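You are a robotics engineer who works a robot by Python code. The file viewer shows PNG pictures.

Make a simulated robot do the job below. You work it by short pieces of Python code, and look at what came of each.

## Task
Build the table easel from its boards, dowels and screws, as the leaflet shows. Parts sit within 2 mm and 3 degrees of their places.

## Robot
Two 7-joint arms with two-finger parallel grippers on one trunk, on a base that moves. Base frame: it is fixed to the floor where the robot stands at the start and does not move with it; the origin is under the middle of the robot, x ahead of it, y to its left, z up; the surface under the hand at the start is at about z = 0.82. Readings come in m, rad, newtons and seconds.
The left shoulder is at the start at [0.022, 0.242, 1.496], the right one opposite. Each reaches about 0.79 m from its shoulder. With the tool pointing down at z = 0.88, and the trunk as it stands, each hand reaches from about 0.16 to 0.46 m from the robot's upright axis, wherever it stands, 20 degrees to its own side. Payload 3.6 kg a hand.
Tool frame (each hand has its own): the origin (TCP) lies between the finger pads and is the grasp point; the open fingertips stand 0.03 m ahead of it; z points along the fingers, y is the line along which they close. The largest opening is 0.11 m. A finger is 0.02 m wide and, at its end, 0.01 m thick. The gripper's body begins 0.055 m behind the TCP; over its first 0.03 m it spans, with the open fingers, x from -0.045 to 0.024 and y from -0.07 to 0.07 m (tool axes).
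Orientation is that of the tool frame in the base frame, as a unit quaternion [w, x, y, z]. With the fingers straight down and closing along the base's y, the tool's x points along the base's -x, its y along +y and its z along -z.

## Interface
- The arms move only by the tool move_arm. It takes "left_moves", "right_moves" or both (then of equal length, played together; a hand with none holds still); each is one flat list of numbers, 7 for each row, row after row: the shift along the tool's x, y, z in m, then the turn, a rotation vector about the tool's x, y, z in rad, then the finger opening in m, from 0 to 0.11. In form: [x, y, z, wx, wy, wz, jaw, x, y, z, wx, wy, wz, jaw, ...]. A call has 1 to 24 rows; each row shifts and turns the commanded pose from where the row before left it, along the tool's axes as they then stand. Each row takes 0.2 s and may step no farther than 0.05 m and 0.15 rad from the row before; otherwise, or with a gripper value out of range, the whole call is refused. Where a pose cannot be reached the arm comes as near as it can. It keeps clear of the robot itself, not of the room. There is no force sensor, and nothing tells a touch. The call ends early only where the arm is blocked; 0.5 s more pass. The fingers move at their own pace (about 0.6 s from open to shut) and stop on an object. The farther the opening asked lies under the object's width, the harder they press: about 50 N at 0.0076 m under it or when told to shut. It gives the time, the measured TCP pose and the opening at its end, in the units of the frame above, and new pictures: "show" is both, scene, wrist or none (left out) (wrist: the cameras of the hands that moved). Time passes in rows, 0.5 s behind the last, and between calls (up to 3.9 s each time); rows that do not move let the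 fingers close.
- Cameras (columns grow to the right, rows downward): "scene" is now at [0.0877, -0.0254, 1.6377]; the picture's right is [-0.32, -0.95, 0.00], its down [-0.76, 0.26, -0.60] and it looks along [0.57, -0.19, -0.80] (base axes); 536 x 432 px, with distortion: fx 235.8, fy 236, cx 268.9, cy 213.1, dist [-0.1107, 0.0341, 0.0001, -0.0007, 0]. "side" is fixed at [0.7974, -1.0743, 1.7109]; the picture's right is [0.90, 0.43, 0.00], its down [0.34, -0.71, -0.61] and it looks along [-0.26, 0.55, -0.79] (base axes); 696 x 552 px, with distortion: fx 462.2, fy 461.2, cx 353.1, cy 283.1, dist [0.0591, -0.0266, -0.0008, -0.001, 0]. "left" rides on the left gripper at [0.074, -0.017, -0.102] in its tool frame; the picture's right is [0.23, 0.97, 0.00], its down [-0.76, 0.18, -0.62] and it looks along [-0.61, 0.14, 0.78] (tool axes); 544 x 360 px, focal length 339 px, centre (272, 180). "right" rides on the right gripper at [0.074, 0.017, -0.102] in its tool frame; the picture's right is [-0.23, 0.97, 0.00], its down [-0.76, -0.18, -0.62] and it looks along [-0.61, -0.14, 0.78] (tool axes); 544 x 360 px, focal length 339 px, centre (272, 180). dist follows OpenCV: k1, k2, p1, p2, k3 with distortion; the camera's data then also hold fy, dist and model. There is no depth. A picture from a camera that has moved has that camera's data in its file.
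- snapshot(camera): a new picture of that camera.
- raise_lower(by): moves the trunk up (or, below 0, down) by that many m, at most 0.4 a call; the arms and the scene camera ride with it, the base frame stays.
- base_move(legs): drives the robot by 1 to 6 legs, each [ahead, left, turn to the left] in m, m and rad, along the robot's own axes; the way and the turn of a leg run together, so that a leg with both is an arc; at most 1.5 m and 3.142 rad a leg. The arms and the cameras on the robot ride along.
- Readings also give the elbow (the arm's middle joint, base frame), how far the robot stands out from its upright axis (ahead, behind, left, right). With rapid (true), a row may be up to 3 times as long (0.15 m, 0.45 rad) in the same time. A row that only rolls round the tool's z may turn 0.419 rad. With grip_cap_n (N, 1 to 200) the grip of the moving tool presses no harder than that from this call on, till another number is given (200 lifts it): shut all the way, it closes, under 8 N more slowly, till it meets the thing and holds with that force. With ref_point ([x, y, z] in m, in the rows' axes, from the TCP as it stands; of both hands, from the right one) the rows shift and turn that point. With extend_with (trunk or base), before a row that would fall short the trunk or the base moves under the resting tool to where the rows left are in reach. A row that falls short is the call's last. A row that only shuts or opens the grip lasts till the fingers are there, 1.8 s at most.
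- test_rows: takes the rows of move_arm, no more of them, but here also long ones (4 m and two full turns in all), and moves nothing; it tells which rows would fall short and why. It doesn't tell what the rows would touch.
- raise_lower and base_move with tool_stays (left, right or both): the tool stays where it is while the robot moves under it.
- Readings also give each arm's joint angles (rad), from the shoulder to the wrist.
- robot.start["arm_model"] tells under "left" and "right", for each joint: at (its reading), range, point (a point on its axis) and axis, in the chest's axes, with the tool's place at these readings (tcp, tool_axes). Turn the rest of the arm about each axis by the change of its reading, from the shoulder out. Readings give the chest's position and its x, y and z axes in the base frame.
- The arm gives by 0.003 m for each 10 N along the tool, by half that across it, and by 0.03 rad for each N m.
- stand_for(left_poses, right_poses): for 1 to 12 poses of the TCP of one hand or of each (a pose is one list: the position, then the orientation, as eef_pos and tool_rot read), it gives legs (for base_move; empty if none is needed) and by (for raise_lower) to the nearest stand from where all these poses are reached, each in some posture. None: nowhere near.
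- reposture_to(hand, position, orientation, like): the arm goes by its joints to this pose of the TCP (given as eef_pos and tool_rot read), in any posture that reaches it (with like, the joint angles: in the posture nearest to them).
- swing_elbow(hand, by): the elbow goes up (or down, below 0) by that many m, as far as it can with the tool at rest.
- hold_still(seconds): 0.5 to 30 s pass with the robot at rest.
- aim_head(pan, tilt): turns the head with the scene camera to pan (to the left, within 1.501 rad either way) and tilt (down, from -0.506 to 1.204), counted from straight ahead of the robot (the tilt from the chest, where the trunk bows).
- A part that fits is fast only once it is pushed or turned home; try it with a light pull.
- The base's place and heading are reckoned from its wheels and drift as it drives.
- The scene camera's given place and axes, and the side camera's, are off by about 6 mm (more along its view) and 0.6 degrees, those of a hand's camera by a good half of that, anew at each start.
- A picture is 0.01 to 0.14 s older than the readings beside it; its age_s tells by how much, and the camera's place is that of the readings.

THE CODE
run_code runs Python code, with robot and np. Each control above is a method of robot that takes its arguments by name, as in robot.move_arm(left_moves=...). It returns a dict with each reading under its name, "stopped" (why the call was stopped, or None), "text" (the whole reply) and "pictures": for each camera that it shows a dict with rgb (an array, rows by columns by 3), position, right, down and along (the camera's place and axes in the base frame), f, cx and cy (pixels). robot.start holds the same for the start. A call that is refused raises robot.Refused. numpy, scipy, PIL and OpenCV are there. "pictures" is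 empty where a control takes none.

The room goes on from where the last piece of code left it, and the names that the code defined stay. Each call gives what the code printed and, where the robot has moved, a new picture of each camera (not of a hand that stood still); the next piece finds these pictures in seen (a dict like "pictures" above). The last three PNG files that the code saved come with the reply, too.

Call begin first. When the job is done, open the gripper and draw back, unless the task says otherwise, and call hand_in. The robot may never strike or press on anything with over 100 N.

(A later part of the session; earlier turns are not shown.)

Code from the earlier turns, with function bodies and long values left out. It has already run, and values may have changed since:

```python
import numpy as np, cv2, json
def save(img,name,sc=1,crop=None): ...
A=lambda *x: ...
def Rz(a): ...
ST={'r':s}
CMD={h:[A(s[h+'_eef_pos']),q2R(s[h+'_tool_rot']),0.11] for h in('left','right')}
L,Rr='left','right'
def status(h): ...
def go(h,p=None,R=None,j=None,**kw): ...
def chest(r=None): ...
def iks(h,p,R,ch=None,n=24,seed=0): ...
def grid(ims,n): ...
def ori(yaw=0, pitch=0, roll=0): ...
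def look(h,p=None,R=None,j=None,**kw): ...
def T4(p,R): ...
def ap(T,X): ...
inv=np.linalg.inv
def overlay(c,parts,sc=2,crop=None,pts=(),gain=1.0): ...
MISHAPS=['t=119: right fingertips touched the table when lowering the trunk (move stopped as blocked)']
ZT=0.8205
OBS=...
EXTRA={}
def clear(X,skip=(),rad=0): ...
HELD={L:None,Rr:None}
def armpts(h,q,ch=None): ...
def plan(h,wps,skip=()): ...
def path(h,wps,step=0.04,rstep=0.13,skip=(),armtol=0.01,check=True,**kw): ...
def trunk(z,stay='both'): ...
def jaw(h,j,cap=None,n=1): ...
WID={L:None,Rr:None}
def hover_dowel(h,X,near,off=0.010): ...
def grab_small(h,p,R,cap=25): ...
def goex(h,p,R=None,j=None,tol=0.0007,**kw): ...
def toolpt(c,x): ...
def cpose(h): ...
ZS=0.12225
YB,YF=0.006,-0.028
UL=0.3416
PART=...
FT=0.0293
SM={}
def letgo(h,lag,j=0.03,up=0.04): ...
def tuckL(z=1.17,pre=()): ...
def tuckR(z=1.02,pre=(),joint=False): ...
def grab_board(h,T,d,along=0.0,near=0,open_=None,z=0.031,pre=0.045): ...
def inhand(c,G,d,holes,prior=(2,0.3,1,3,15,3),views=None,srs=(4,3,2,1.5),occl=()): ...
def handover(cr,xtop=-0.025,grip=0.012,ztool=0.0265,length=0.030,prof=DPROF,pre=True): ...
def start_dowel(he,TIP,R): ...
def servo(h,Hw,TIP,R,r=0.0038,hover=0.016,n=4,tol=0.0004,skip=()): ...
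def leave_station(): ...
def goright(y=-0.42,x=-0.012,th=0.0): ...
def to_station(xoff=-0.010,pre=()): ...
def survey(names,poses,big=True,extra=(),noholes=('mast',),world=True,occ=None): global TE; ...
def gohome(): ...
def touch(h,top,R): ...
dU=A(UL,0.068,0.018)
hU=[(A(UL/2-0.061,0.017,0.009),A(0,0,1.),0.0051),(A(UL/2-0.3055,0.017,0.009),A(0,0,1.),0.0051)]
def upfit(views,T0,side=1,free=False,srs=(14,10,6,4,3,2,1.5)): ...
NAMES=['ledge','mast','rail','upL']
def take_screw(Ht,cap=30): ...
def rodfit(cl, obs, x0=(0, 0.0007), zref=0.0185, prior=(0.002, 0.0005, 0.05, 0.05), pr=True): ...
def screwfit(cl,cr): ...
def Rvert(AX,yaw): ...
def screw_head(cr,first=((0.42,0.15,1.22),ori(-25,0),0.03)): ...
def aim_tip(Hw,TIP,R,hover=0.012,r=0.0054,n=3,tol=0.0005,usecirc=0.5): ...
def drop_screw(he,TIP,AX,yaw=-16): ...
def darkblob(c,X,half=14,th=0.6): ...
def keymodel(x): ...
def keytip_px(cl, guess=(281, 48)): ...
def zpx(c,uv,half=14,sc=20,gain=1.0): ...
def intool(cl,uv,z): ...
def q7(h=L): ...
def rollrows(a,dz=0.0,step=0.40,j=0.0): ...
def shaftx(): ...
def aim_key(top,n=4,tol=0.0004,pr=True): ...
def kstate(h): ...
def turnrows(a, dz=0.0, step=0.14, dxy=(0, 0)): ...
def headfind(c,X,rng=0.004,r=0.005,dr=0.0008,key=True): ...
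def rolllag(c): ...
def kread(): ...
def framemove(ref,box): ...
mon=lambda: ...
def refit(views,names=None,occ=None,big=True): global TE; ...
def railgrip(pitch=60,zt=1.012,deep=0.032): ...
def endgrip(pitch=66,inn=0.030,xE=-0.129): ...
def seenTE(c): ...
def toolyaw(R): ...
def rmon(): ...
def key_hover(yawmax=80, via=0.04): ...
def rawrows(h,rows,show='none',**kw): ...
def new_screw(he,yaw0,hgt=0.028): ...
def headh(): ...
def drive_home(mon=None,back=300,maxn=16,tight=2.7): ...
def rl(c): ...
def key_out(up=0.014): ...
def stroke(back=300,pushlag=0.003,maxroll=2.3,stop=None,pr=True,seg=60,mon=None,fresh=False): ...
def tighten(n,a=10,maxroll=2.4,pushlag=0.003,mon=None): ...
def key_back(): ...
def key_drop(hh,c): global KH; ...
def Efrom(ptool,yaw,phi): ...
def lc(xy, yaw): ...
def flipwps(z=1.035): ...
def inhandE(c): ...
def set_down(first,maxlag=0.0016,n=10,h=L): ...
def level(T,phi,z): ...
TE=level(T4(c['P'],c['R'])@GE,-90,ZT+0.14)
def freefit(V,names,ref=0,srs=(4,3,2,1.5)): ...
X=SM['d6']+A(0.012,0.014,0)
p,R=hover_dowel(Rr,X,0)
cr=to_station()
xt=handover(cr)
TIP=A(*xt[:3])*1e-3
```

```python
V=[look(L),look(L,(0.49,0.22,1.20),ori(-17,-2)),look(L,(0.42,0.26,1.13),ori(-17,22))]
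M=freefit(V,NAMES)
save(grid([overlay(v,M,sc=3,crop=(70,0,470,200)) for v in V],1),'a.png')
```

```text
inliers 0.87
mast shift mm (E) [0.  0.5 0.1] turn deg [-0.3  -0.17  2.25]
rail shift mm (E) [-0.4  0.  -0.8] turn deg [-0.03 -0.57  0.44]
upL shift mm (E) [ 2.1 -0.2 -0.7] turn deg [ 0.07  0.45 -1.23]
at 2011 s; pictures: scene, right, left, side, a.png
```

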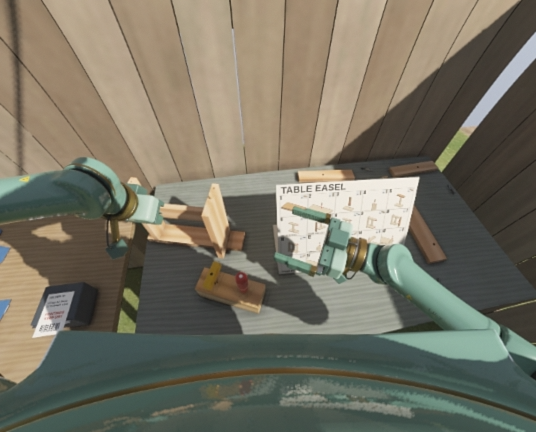

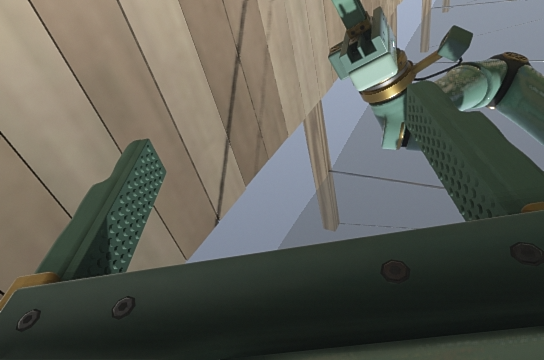

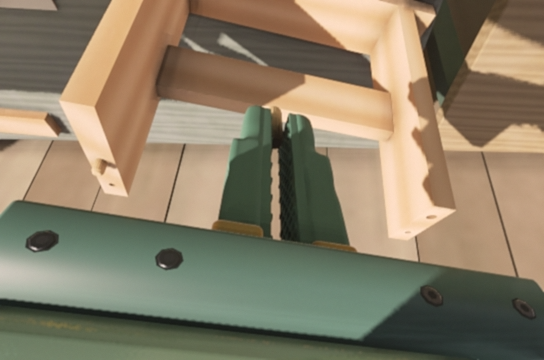

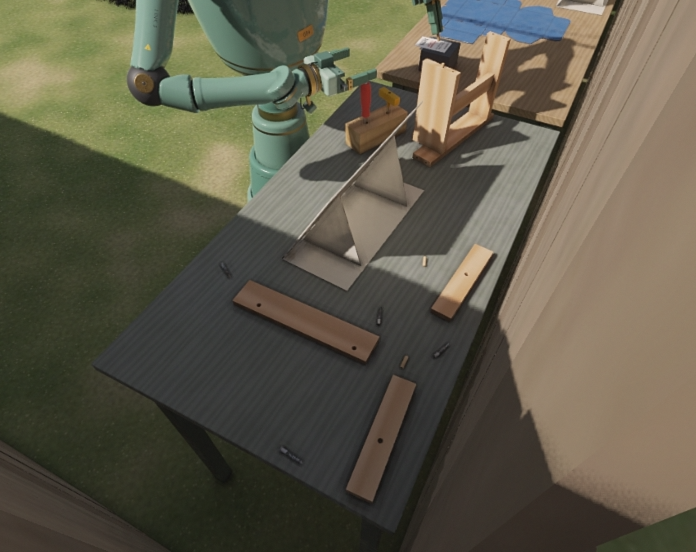

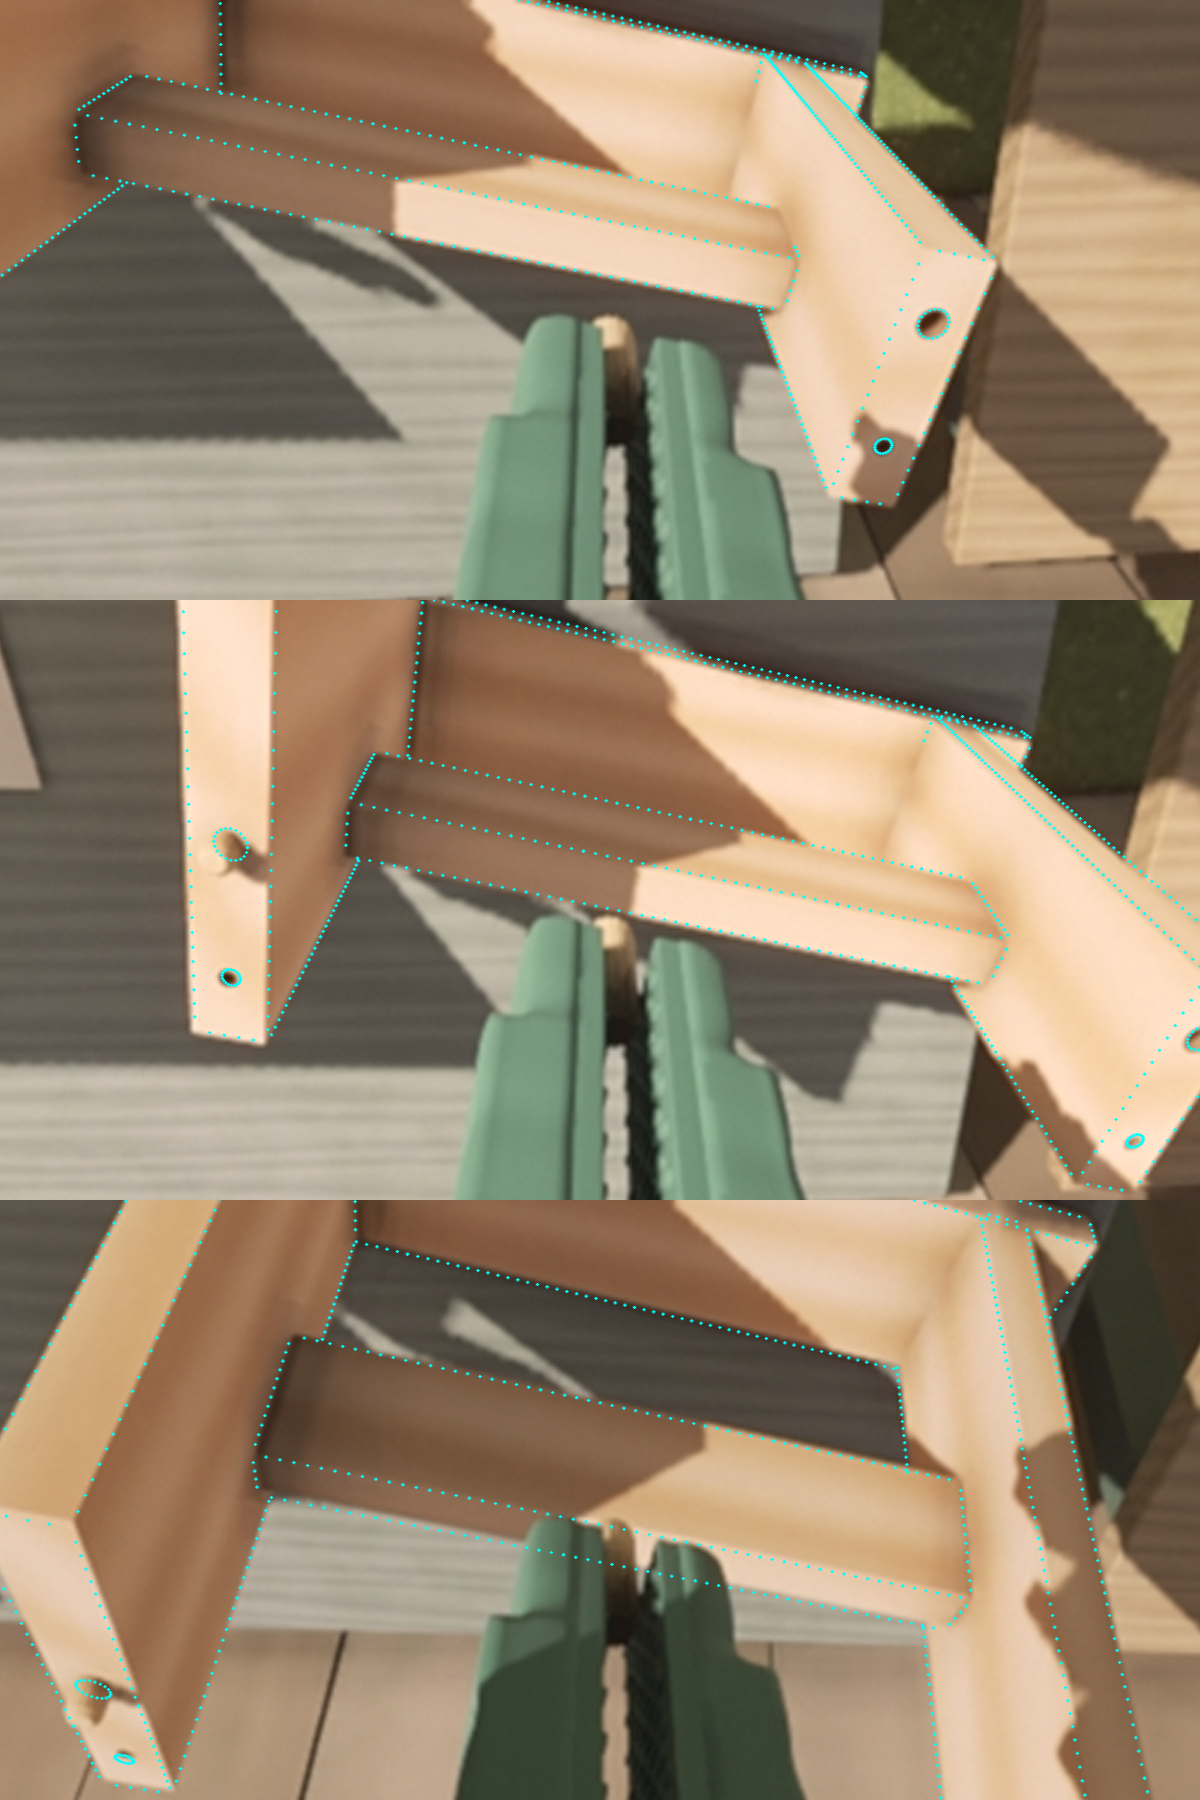

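```python
PART['mast'][0]=T4(A(0,0,0),Rz(np.radians(2.2)))
refit(V,big=False)
yE=np.degrees(np.arctan2(TE[1,1],TE[0,1])); Rw=ori(yE,0)
go(L,(0.50,0.30,1.19),Rw,quiet=True)
dep,lag,c,Hw=start_dowel(A(0.122,YF,ZS),TIP,Rw)
print(dep,lag); save(servo.im,'a.png')
def finish_dowel2(dep,lag,c,Hw,R,TIP):
    if dep<0.0042: raise RuntimeError('not in')
    t=toolpt(c,TIP); top=A(t[0],t[1],Hw[2]+0.030-dep)
    letgo(L,lag,j=0.03,up=0.04)
    sk=tuple(EXTRA)+('table',)
    c=goex(L,top+A(0,0,FT+0.006),R,j=0.0,tol=0.001,skip=sk)
    z0=c['P'][2]-CMD[L][0][2]; log=[]; kw=dict(step=0.004,quiet=True,check=False,skip=sk,show='wrist')
    lag=0; out=1
    for i in range(24):
        dz=0.003 if lag<0.018 else 0.0012
        go(L,CMD[L][0]-A(0,0,dz),**kw)
        c=cpose(L); lag=c['P'][2]-CMD[L][0][2]-z0; out=c['P'][2]-FT-Hw[2]; log.append('%.1f/%.1f'%(out*1e3,lag*1e3))
        if lag>0.0212 or (out<0.0098 and lag>0.019): break
    print('out/lag',' '.join(log),'side',np.round((c['P']-CMD[L][0])[:2]*1e3,1))
    go(L,CMD[L][0]+A(0,0,lag+0.012),step=0.006,quiet=True,check=False,skip=sk)
finish_dowel2(dep,lag,c,Hw,Rw,TIP)
zt=touch(L,Hw+A(0,0,0.010),Rw); zs=touch(L,ap(TE,A(0.122,-0.008,ZS)),Rw); print((zt-zs)*1e3)
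```

```text
fit n 1547 med px 0.25 in 0.86 x [ 0.08  0.13 -0.59  0.73 -2.29  0.98] sd [0.31 0.31 0.23 0.92 0.87 0.92]
hole-tip mm [[-0.48, 0.53], [0.27, -0.16]]
(depth, lag) mm [(-0.5, 0.4), (1.6, 0.2), (1.5, 2.3), (3.0, 2.9), (3.6, 4.3), (5.8, 4.0), (6.3, 5.5), (7.8, 6.0), (8.4, 7.5), (9.1, 8.8)] side [-0.4 -1.1]
0.009076504807417285 0.008769998440983695
out/lag 23.0/-0.9 21.0/0.1 19.5/1.6 19.4/4.5 20.0/8.0 18.7/9.8 18.0/12.1 15.8/12.9 14.8/14.9 13.7/16.8 11.6/17.7 10.1/19.2 9.6/19.9 side [ 0.7 -0.4]
12.188065499782574
at 2049 s; pictures: scene, left, side, s.png, a.png
```

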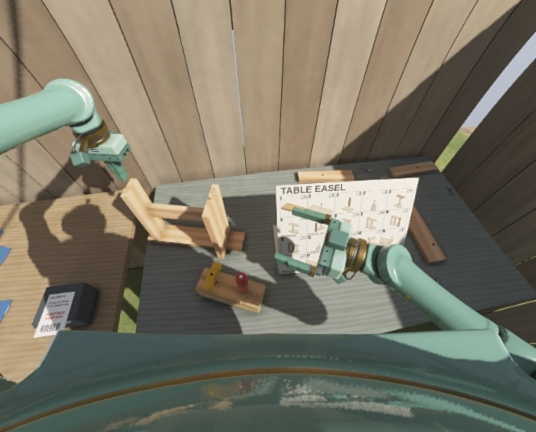

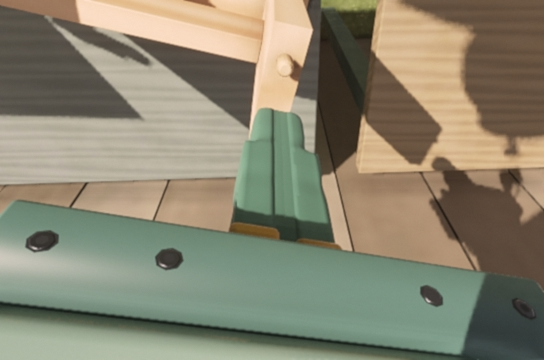

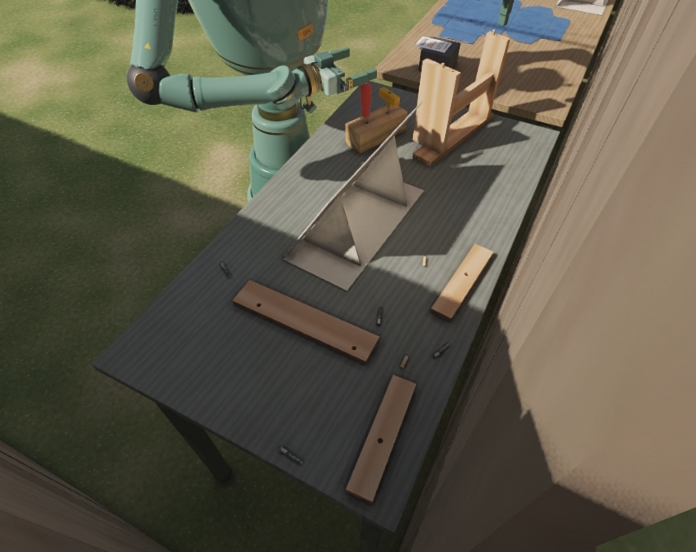

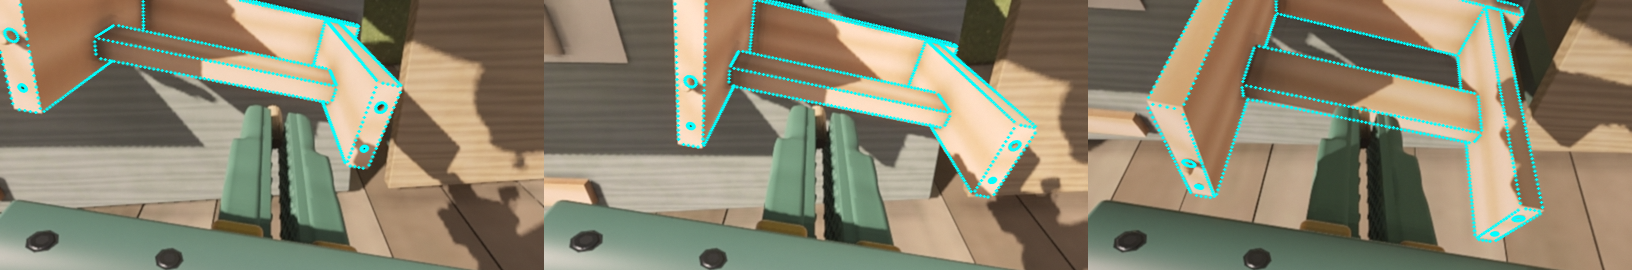

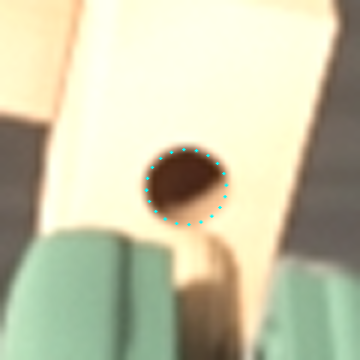

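```python
def press_home(top,R,zs,maxlag=0.0222):
    sk=tuple(EXTRA)+('table',)
    c=goex(L,top+A(0,0,FT+0.005),R,j=0.0,tol=0.001,skip=sk)
    z0=c['P'][2]-CMD[L][0][2]; log=[]; kw=dict(step=0.004,quiet=True,check=False,skip=sk,show='wrist'); lag=0
    try:
        for i in range(26):
            go(L,CMD[L][0]-A(0,0,0.003 if lag<0.0175 else 0.0011),**kw)
            c=cpose(L); lag=c['P'][2]-CMD[L][0][2]-z0; out=c['P'][2]-FT-zs; log.append('%.1f/%.1f'%(out*1e3,lag*1e3))
            if lag>maxlag: break
    except RuntimeError as ex:
        print('stopped',ex); lag=0
    print('out/lag',' '.join(log),'side',np.round((c['P']-CMD[L][0])[:2]*1e3,1))
    go(L,CMD[L][0]+A(0,0,lag+0.012),R,step=0.006,quiet=True,check=False,skip=sk)
press_home(A(Hw[0],Hw[1],zt),Rw,zs)
zt=touch(L,Hw+A(0,0,0.009),Rw); zs2=touch(L,ap(TE,A(0.122,-0.008,ZS)),Rw); print((zt-zs2)*1e3,(zt-zs)*1e3)
```

```text
out/lag 14.5/1.3 12.2/2.0 11.8/4.6 11.7/7.5 11.7/10.5 11.6/13.4 11.9/16.8 11.4/19.3 11.6/20.5 11.3/21.4 10.8/22.0 10.4/22.6 side [-0.4 -1.5]
11.130001012668034 11.46767124420589
at 2069 s; pictures: scene, side
```

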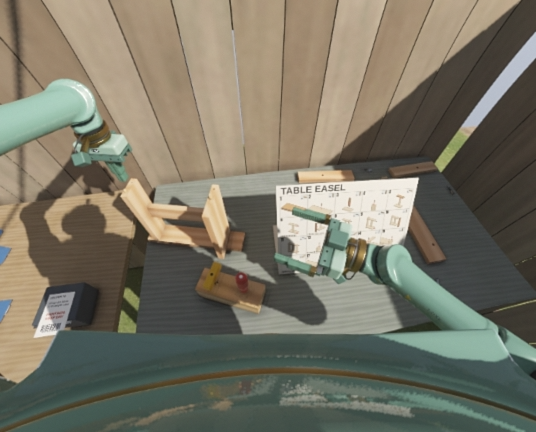

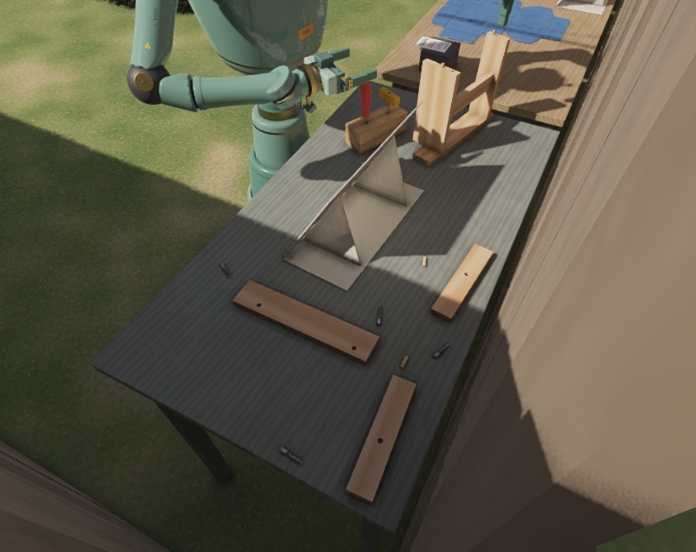

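```python
press_home(A(Hw[0],Hw[1],zt),Rw,zs2,maxlag=0.0236)
zt=touch(L,Hw+A(0,0,0.008),Rw); zs3=touch(L,ap(TE,A(0.122,-0.008,ZS)),Rw); print((zt-np.mean([zs,zs2,zs3]))*1e3,zs,zs2,zs3,Hw[2])
```

```text
STOPPED: stopped in row 1 (left hand): the arm was blocked; the commanded pose is now the measured one
NOTE: stopped in row 1 (left hand): the arm was blocked; the commanded pose is now the measured one
time: 2076.2
left_eef_pos: [0.5278, 0.3953, 1.1213]
left_tool_rot: [0.004, 0.11, 0.994, 0.0]
left_width: 0.0042
left_joint angles: [1.443, 0.942, -1.651, 1.319, 2.011, -1.611, 0.754]
left_elbow: [0.2643, 0.5073, 1.3753]
right_eef_pos: [0.309, -0.0373, 1.1309]
right_tool_rot: [0.602, -0.369, 0.605, 0.369]
right_width: 0.1103
right_joint angles: [0.005, 0.667, -0.621, 2.037, 2.171, -0.525, -1.384]
right_elbow: [-0.0173, -0.3688, 1.1488]
left joints allow a turn about the tool's z of: [3.84, -2.269]
trunk travel left (down, up): [-0.522, 0.241]
robot x, y, heading: [-0.0164, 0.0567, -0.107]
stands out: [0.564, 0.292, 0.541, 0.497]
chest position: [-0.0095, 0.0535, 1.4083]
chest axes: [[0.9936, -0.1105, -0.0225], [0.1105, 0.9939, -0.0004], [0.0224, -0.0021, 0.9997]]
head pan, tilt: [0.002, 0.951]
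stopped in row 1 (left hand): the arm was blocked; the commanded pose is now the measured one
left t 2076.2 p [0.5666 0.3656 1.1213] err mm [ 2.6589 -0.4757 20.0355] rot deg [-0.08 -0.45 -0.02] w 0.0042 q [ 1.44  0.94 -1.65  1.32  2.01 -1.61  0.75]
stopped stopped
out/lag 14.0/0.5 11.0/0.5 10.9/3.4 10.6/6.2 10.5/9.0 10.3/11.8 10.2/14.8 10.5/18.0 10.0/18.7 side [-3.2  0.3]
10.500095481023042 1.081696821111265 1.0820344913428028 1.082708633847199 1.0831921053698421
at 2089 s; pictures: scene, side
```

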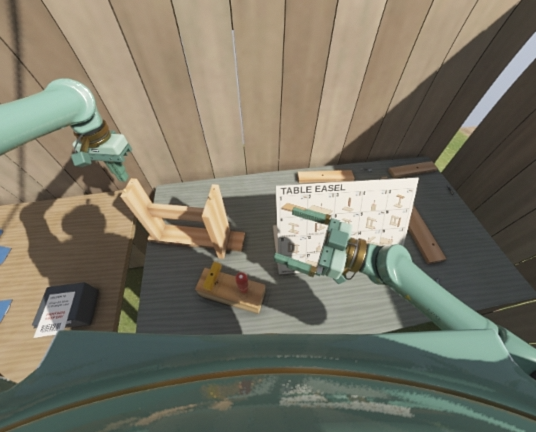

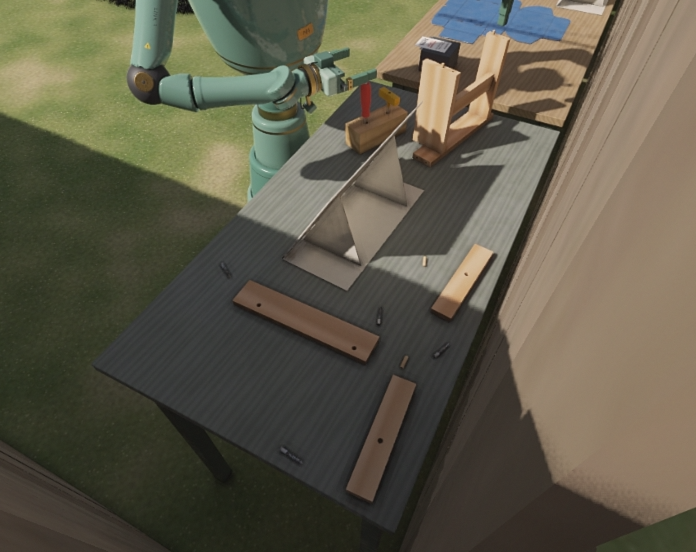

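```python
status(L)
Rm=ori(yE+90,0)
pm=ap(TE,A(0.014,0,0.0))+0.015*(-Rm[:,0])
w=[((0.56,0.30,1.18),Rw,0.05),(pm+A(0,0,0.17),Rm),(pm+A(0,0,0.06),Rm)]
plan(L,w+[(pm,Rm)])
path(L,w,quiet=True)
c=look(L); Ts=seenTE(c); off=(c['R'].T@(Ts[:3,3]-c['P']))[1]-0.0004; print('off',off*1e3,'tilt',np.degrees(c['R'][:2,2]))
c=look(L,CMD[L][0]-A(0,0,0.06)+c['R'][:,1]*off,step=0.02)
Ts=seenTE(c); off=(c['R'].T@(Ts[:3,3]-c['P']))[1]-0.0004; print('off',off*1e3,'tilt',np.degrees(c['R'][:2,2]))
if abs(off)>0.0006: go(L,CMD[L][0]+c['R'][:,1]*off*0.7,quiet=True)
jaw(L,0.0,cap=8); print(ST['r']['left_width']); jaw(L,0.0,cap=30,n=3); print(ST['r']['left_width'])
jaw(L,0.05)
go(L,CMD[L][0]+A(0,0,0.17),step=0.03,quiet=True)
PART['mast'][0]=np.eye(4)
V=[look(L,(0.52,0.30,1.20),ori(-17,-4),j=0.11),look(L,(0.49,0.22,1.20),ori(-17,-2)),look(L,(0.42,0.26,1.13),ori(-17,22))]
refit(V); M=freefit(V,NAMES)
```

```text
left t 2089.2 p [0.5821 0.3593 1.1441] err mm [-1.0086 -1.0563  1.5662] rot deg [ 0.34 -0.06 -0.14] w 0.0 q [ 1.47  0.9  -1.61  1.25  2.05 -1.7   0.76]
hand {'ledge': 0.021, 'mast': 0.015} arm {} q [ 1.28  0.57 -1.87  1.04  1.9  -1.21  2.31] True | every row is in reach
fit n 148 med px 0.3 in 0.65 x [-1.04 -1.15  0.99 -0.02] sd [0.34 0.8  0.84 2.96]
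off -0.34032731304129893 tilt [ 0.0103 -0.1004]
fit n 97 med px 0.26 in 0.79 x [-0.51 -1.65 -1.27  3.2 ] sd [0.27 0.78 0.66 2.12]
off -0.331133959568358 tilt [-0.0172 -0.1012]
0.018
0.0178
frame moved [0.  0.8 3.8]
fit n 1365 med px 0.28 in 0.79 x [ 0.07  0.16  0.09 -0.08  0.31 -0.02] sd [0.31 0.31 0.24 0.98 0.93 1.  ]
inliers 0.88
mast shift mm (E) [-0.3  0.5  0.2] turn deg [-0.25  0.06 -0.87]
rail shift mm (E) [0.4 0.3 0.1] turn deg [ 0.03 -0.11  0.16]
upL shift mm (E) [ 1.1 -0.3  0.2] turn deg [-0.09  0.37 -1.57]
at 2108 s; pictures: scene, right, left, side, s.png
```

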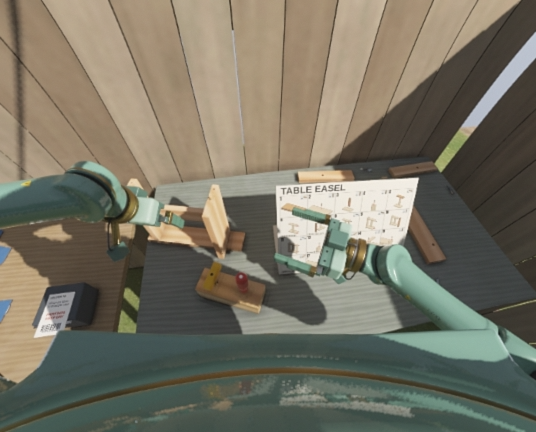

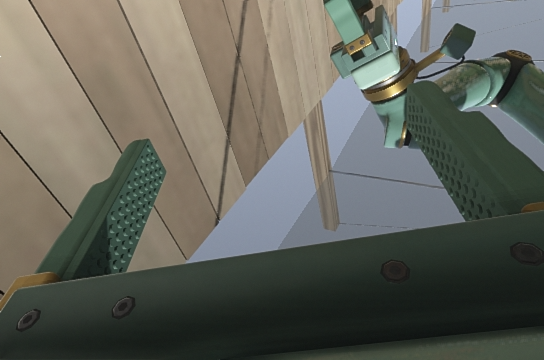

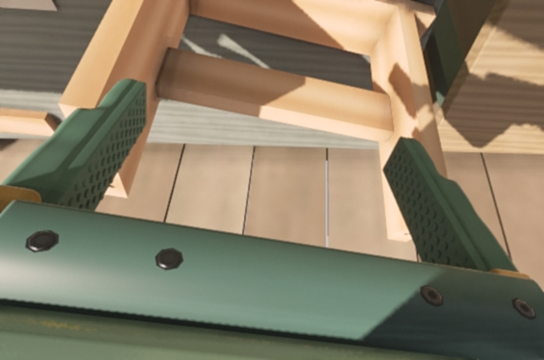

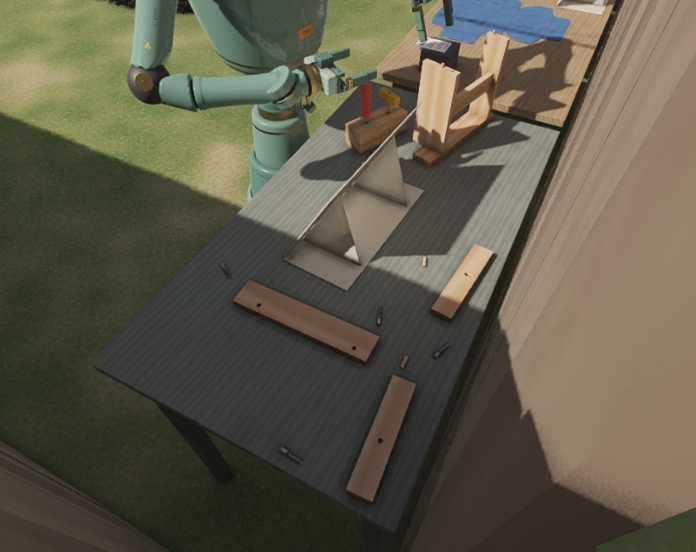

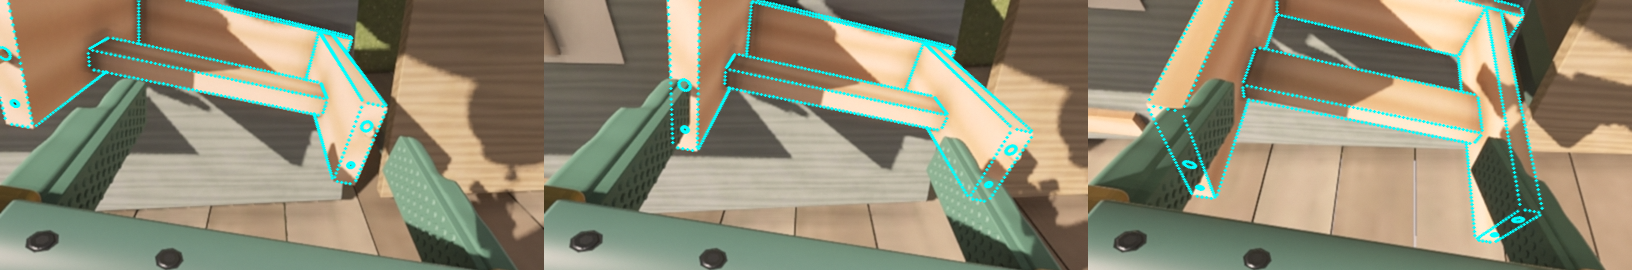

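```python
tuckL(z=1.20,pre=[((0.44,0.24,1.19),ori(-10,5),0.11)])
leave_station()
goright(y=-0.53)
print(ST['r']['stands out'])
ch0=chest(); print(ch0)
def chest_at(x,y,th,z):
    b=ST['r']['robot x, y, heading']; p,R=chest()
    Rr_=Rz(th-b[2]); pp=A(x,y,0)+Rr_@(p-A(b[0],b[1],0)); pp[2]=z
    return pp,Rr_@R
for th in (-0.3,-0.5,-0.7):
  for z in (1.40,1.33):
    ch=chest_at(-0.012,-0.53,th,z)
    s=iks(L,A(0.471,-0.582,0.852),ori(0,0),ch=ch)
    s=[(a,q) for a,q in s if q[5]<0 and q[2]<0][:3]
    print(th,z,[(round(a,2),np.round(q,2).tolist(),{k:round(v,3) for k,v in clear(armpts(L,q,ch),rad=0.05).items() if v<0.06}) for a,q in s[:2]])
```

```text
STOPPED: stopped in leg 2: the robot was blocked (the scanner: something stands in an arm's way); the commanded pose is now the measured one
NOTE: stopped in leg 2: the robot was blocked (the scanner: something stands in an arm's way); the commanded pose is now the measured one
base [-0.0107 -0.4806  0.007 ] L [ 0.3258 -0.2552  1.1991] R [ 0.3109 -0.8382  1.0222]
[0.374, 0.277, 0.56, 0.604]
(array([-0.0037, -0.4825,  1.4089]), array([[ 0.9997, -0.0086,  0.0217],
       [ 0.0086,  1.    ,  0.0001],
       [-0.0217,  0.0001,  0.9998]]))
-0.3 1.4 [(0.4, [0.86, 0.0, -1.35, 0.54, 1.34, -1.25, 1.25], {'leaflet': 0.014}), (0.4, [0.85, -0.0, -1.32, 0.54, 1.3, -1.26, 1.25], {'leaflet': 0.014})]
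-0.3 1.33 [(0.6, [0.91, 0.2, -1.34, 1.0, 1.41, -1.53, 1.56], {'leaflet': -0.011}), (0.6, [0.91, 0.2, -1.33, 1.0, 1.4, -1.53, 1.56], {'leaflet': -0.011})]
-0.5 1.4 [(0.76, [0.77, 0.36, -1.31, 0.98, 1.31, -1.32, 1.54], {'leaflet': -0.008}), (0.76, [0.76, 0.36, -1.29, 0.98, 1.3, -1.33, 1.54], {'leaflet': -0.008})]
-0.5 1.33 [(0.89, [0.83, 0.49, -1.29, 1.29, 1.41, -1.54, 1.74], {'leaflet': -0.025}), (0.89, [0.81, 0.49, -1.26, 1.29, 1.4, -1.56, 1.74], {'leaflet': -0.025})]
-0.7 1.4 [(1.03, [0.65, 0.63, -1.24, 1.25, 1.28, -1.3, 1.71], {'leaflet': -0.019}), (1.03, [0.64, 0.63, -1.23, 1.25, 1.28, -1.3, 1.71], {'leaflet': -0.019})]
-0.7 1.33 [(0.99, [0.49, 0.66, -0.86, 1.52, 1.31, -1.7, 1.82], {'leaflet': -0.03, 'stand': 0.048}), (0.99, [0.44, 0.63, -0.77, 1.52, 1.28, -1.75, 1.81], {'leaflet': -0.029, 'stand': 0.044})]
at 2124 s; pictures: scene, right, left, side
```

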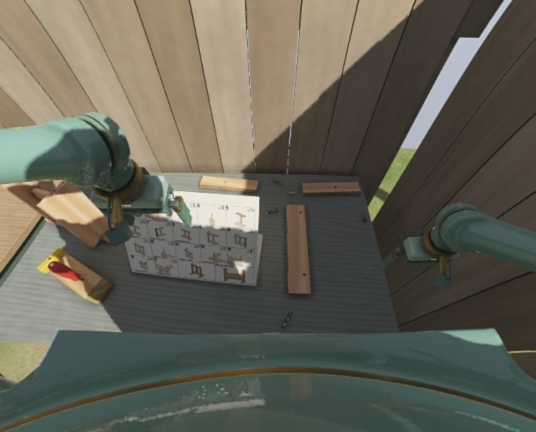

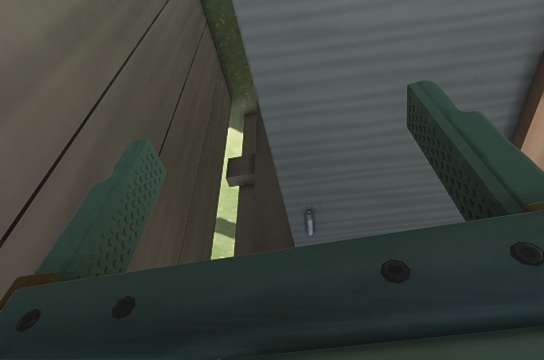

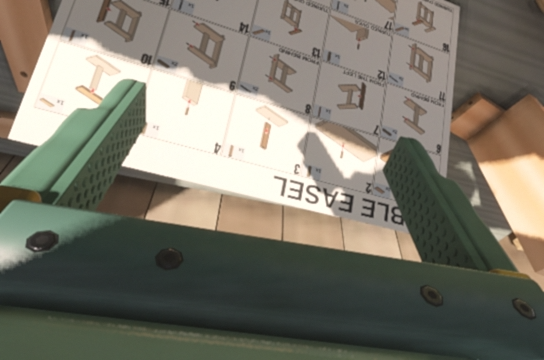

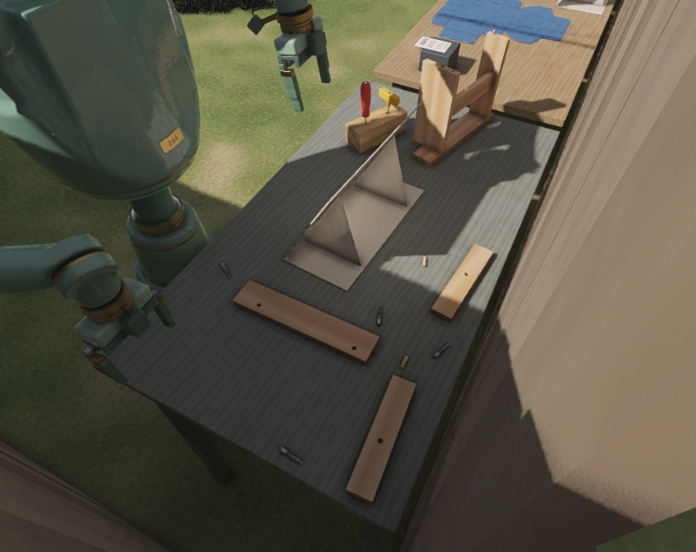

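```python
MISHAPS.append('t~2120: base drive stopped by its scanner as the right elbow neared the side fence; no contact seen')
goright(y=-0.42)
trunk(1.35)
go(Rr,(0.36,-0.62,1.02),ori(0,0),j=0.11,quiet=True)
v1=look(Rr,(0.30,-0.585,0.99),ori(0,0)); v2=look(Rr,(0.47,-0.585,0.99),ori(0,0))
P=upfit([v1,v2],T4(A(0.465,-0.58,ZT+0.009),Rz(np.pi-0.02)),srs=(25,18,12,8,5,3,2,1.5)); TU=P[0]; print(TU)
save(grid([overlay(v,[P],sc=2,crop=(100,0,450,250)) for v in (v1,v2)],2),'a.png')
```

```text
base [-0.0106 -0.4181  0.    ] L [ 0.3258 -0.1956  1.199 ] R [ 0.309  -0.777   1.0228]
chest [ 0.0022 -0.4217  1.3512] [ 0.9992  0.0019 -0.0408] L [ 0.3274 -0.1987  1.1992] R [ 0.3083 -0.7794  1.0218]
fit n 290 med px 0.07 in 0.99 x [-3.72  4.86  1.37  0.56  0.   -0.   -0.    0.  ] sd [0.41 0.36 1.27 0.34 0.01 0.01 0.01 0.01]
[[-0.9998 -0.0186  0.      0.4613]
 [ 0.0186 -0.9998  0.     -0.5751]
 [ 0.      0.      1.      0.8301]
 [ 0.      0.      0.      1.    ]]
at 2132 s; pictures: scene, right, left, side, a.png
```

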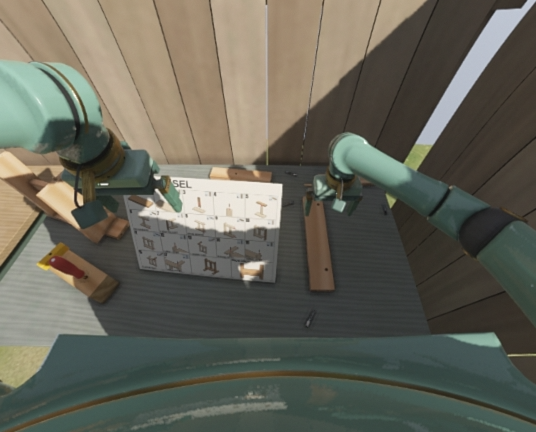

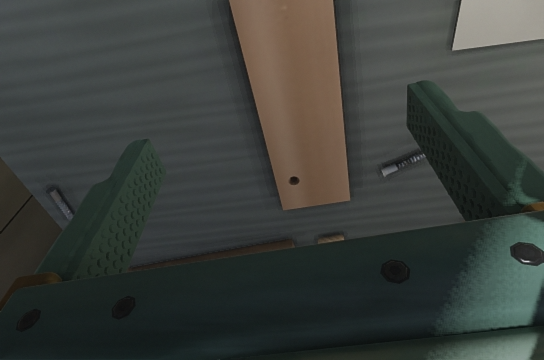

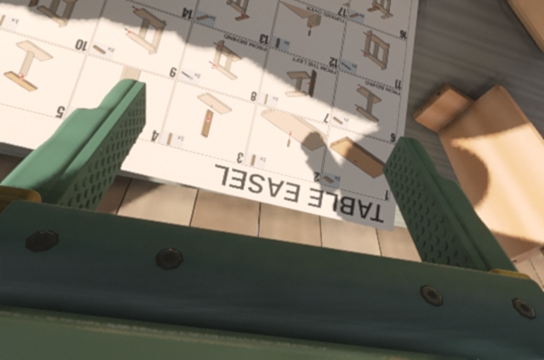

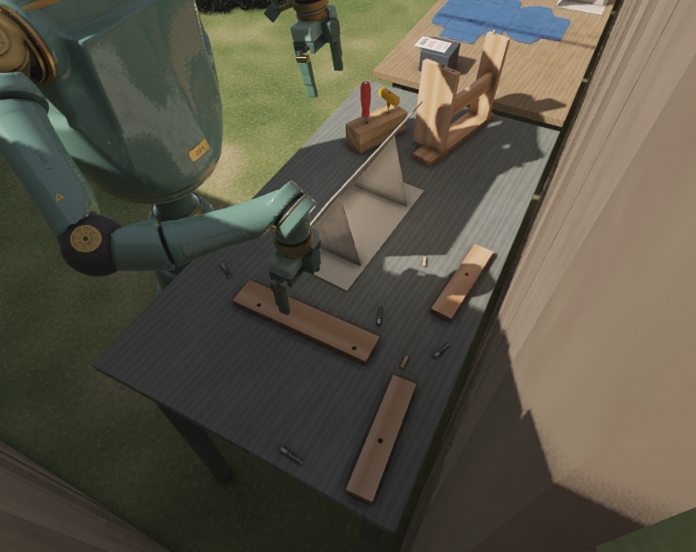

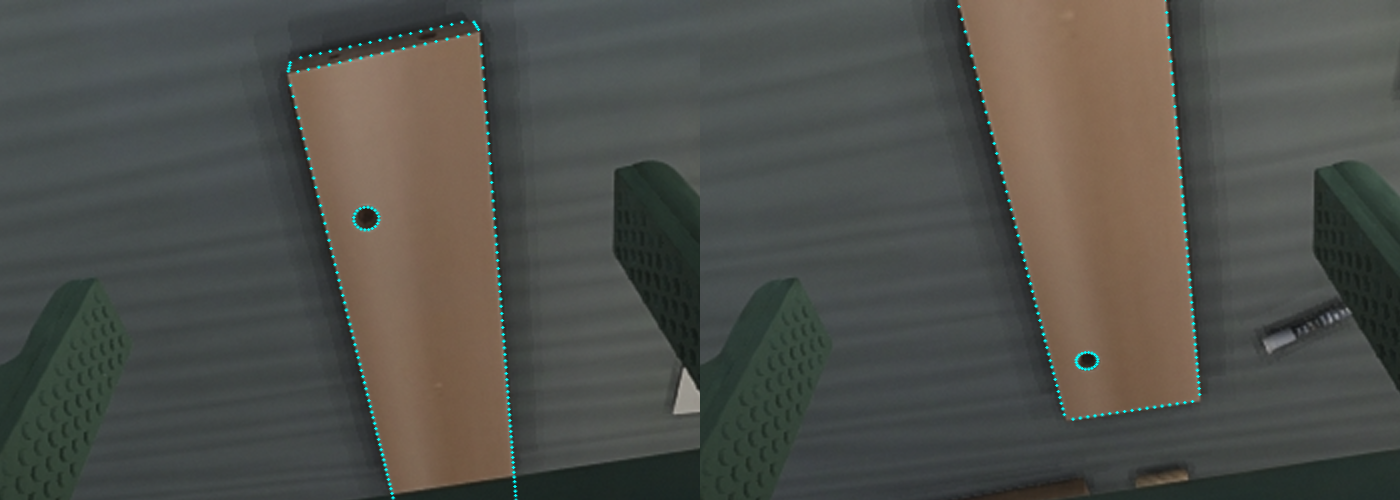

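```python
TU[2,3]=ZT+0.009; OBS.pop('upR')
Gx=grab_board(Rr,TU,dU,along=0.0,near=0,open_=0.095)
c=look(Rr); GR=inv(T4(c['P'],c['R']))@TU
path(Rr,[(CMD[Rr][0]+A(0,-0.005,0.07),None),((0.38,-0.68,0.95),ori(0,0))],quiet=True,step=0.025,skip=('table',))
trunk(1.41)
w=[((0.36,-0.69,0.95),ori(90,0)),((0.225,-0.62,0.93),ori(90,0)),((0.21,-0.33,0.90),ori(90,0)),((0.205,-0.32,0.862),ori(90,0))]
plan(Rr,w)
```

```text
width 0.0677 in hand [ 0.0524  0.0582 22.1312]
chest [-0.0047 -0.4212  1.4098] [ 0.9998  0.0019 -0.0212] L [ 0.3276 -0.1975  1.1988] R [ 0.3809 -0.6809  0.9503]
hand {'table': 0.011} arm {} q [ 0.47 -0.14 -1.51  1.18  0.94 -1.64  0.33] True | every row is in reach
at 2141 s; pictures: scene, right, side
```

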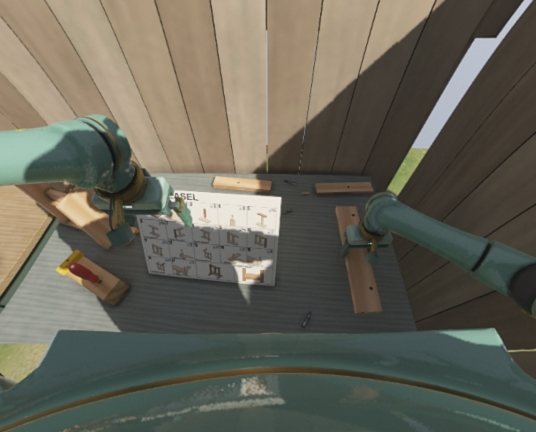

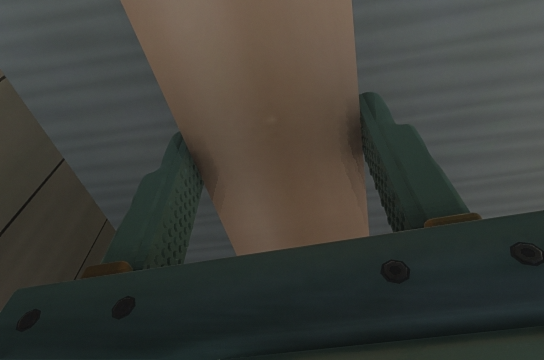

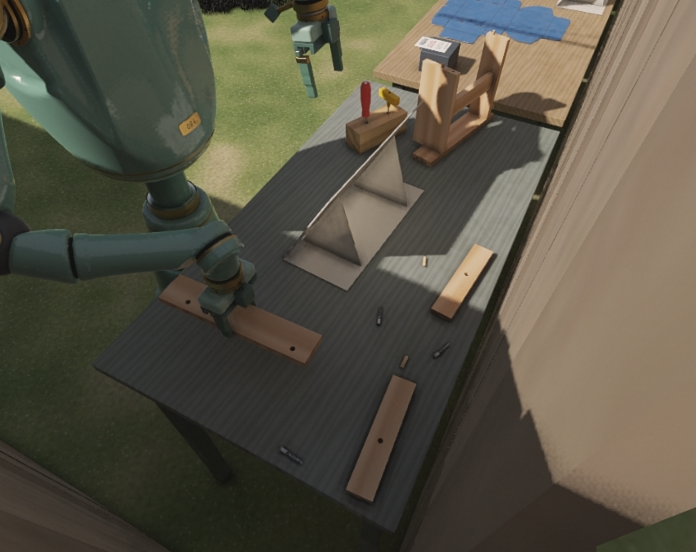

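```python
path(Rr,w,quiet=True,step=0.03,rstep=0.1)
lag=set_down(0.006,h=Rr)
go(Rr,CMD[Rr][0]+A(0,0,lag*0.7),quiet=True,check=False,skip=('table',))
c=look(Rr); TU=T4(c['P'],c['R'])@GR; print(TU)
jaw(Rr,0.095); WID[Rr]=0; HELD[Rr]=None
path(Rr,[(CMD[Rr][0]+A(0,0,0.06),None),((0.23,-0.55,0.96),ori(60,0))],quiet=True,skip=('table',)); tuckR()
path(L,[((0.27,-0.24,1.12),ori(-45,0),0.11),((0.23,-0.25,1.02),ori(-88,0),0.11)],quiet=True)
v1=look(L); v2=look(L,(0.22,-0.14,1.0),ori(-88,0))
yu=np.arctan2(TU[1,0],TU[0,0])
P=upfit([v1,v2],T4(A(TU[0,3],TU[1,3],ZT+0.009),Rz(yu))); TU=P[0]; print(TU)
save(grid([overlay(v,[P],sc=2,crop=(100,0,400,250)) for v in (v1,v2)],2),'a.png')
```

```text
(sunk, lag) [(5.7, 0.3), (8.5, -1.0), (8.1, 0.9), (10.7, -0.2), (10.7, 1.3), (10.7, 2.8)]
[[-0.0049  1.      0.0002  0.2044]
 [-1.     -0.0049 -0.0035 -0.3183]
 [-0.0035 -0.0002  1.      0.8292]
 [ 0.      0.      0.      1.    ]]
fit n 278 med px 0.19 in 0.95 x [ 1.35  0.4   0.17  1.12 -0.    0.    0.    0.  ] sd [0.39 0.46 1.43 0.38 0.01 0.01 0.01 0.01]
[[-0.0047  1.      0.      0.2057]
 [-1.     -0.0047  0.     -0.3179]
 [ 0.      0.      1.      0.8306]
 [ 0.      0.      0.      1.    ]]
at 2163 s; pictures: scene, right, left, side, a.png
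```

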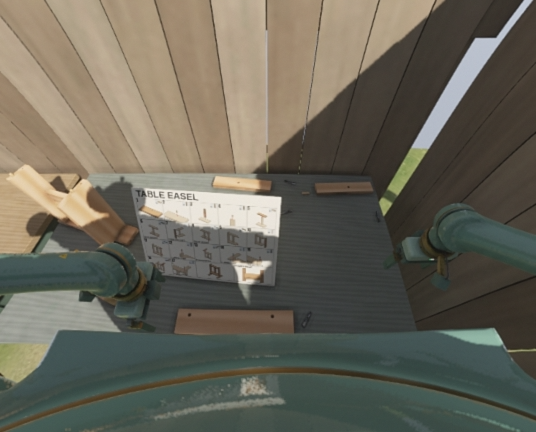

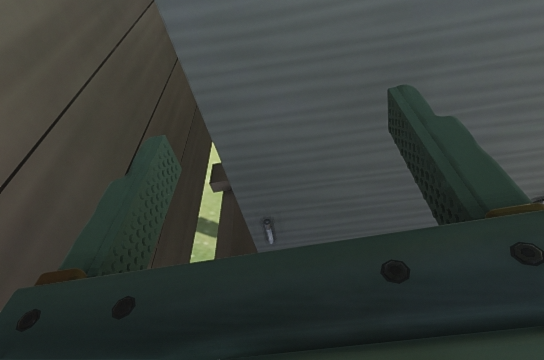

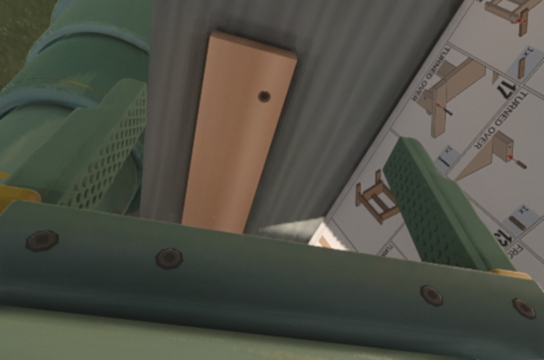

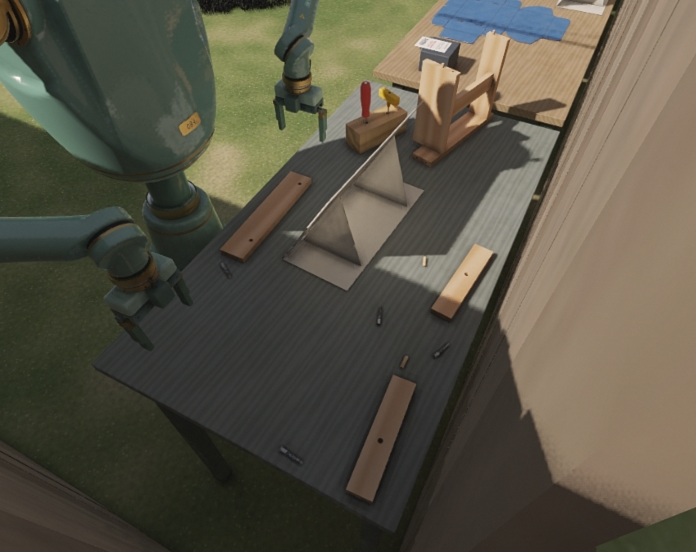

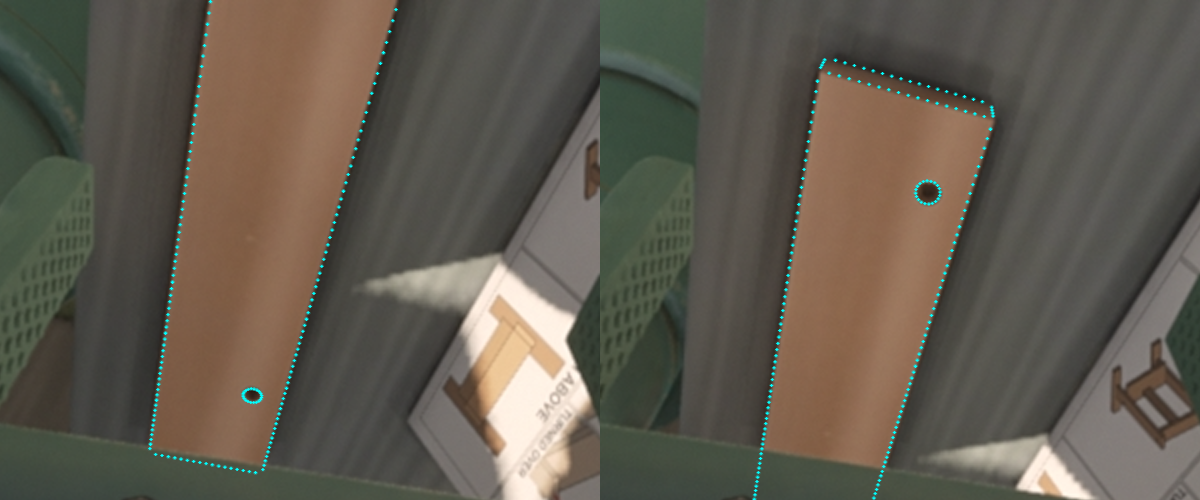

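```python
TU[2,3]=ZT+0.009
go(L,(0.21,-0.31,0.97),ori(-90,0),quiet=True)
Gx=grab_board(L,TU,dU,along=0.0,near=-90,open_=0.095)
c=look(L); GU=inv(T4(c['P'],c['R']))@TU
go(L,CMD[L][0]+A(0.005,0,0.05),step=0.02,quiet=True,skip=('table',))
c=look(L); GU=inhand(c,GU,dU,hU); print(np.round(GU,4))
path(L,[((0.24,-0.29,1.0),ori(-90,0)),((0.30,-0.25,1.14),ori(-90,0)),((0.39,-0.21,1.21),ori(-90,0))],quiet=True)
gohome()
path(L,[((0.47,0.24,1.21),ori(-90,0)),((0.48,0.24,1.21),ori(-17,0))],quiet=True)
survey(NAMES,[((0.47,0.245,1.21),ori(-17,0)),((0.49,0.22,1.22),ori(-17,-4))],occ=(GU,dU))
```

```text
width 0.0676 in hand [ 1.0476 -0.1837 22.1002]
fit n 33 med px 0.1 in 1.0 x [ 0.04  0.41 -0.85 -0.06  0.3   0.14] sd [2.   0.1  0.32 3.   7.54 2.3 ]
[[-1.      0.0027 -0.0033  0.0011]
 [ 0.0027  1.      0.0009  0.0002]
 [ 0.0033  0.0009 -1.      0.0213]
 [ 0.      0.      0.      1.    ]]
base [-0.0082  0.0699 -0.162 ] L [0.4248 0.2118 1.2095] R [ 0.2525 -0.3349  1.0212]
moved [-4.1 10.6 13.9]
fit n 402 med px 0.29 in 0.85 x [-0.08  0.17  0.04  1.2   0.44 -1.35] sd [0.4  0.4  0.28 1.53 1.53 1.28]
at 2184 s; pictures: scene, right, left, side, s.png
```

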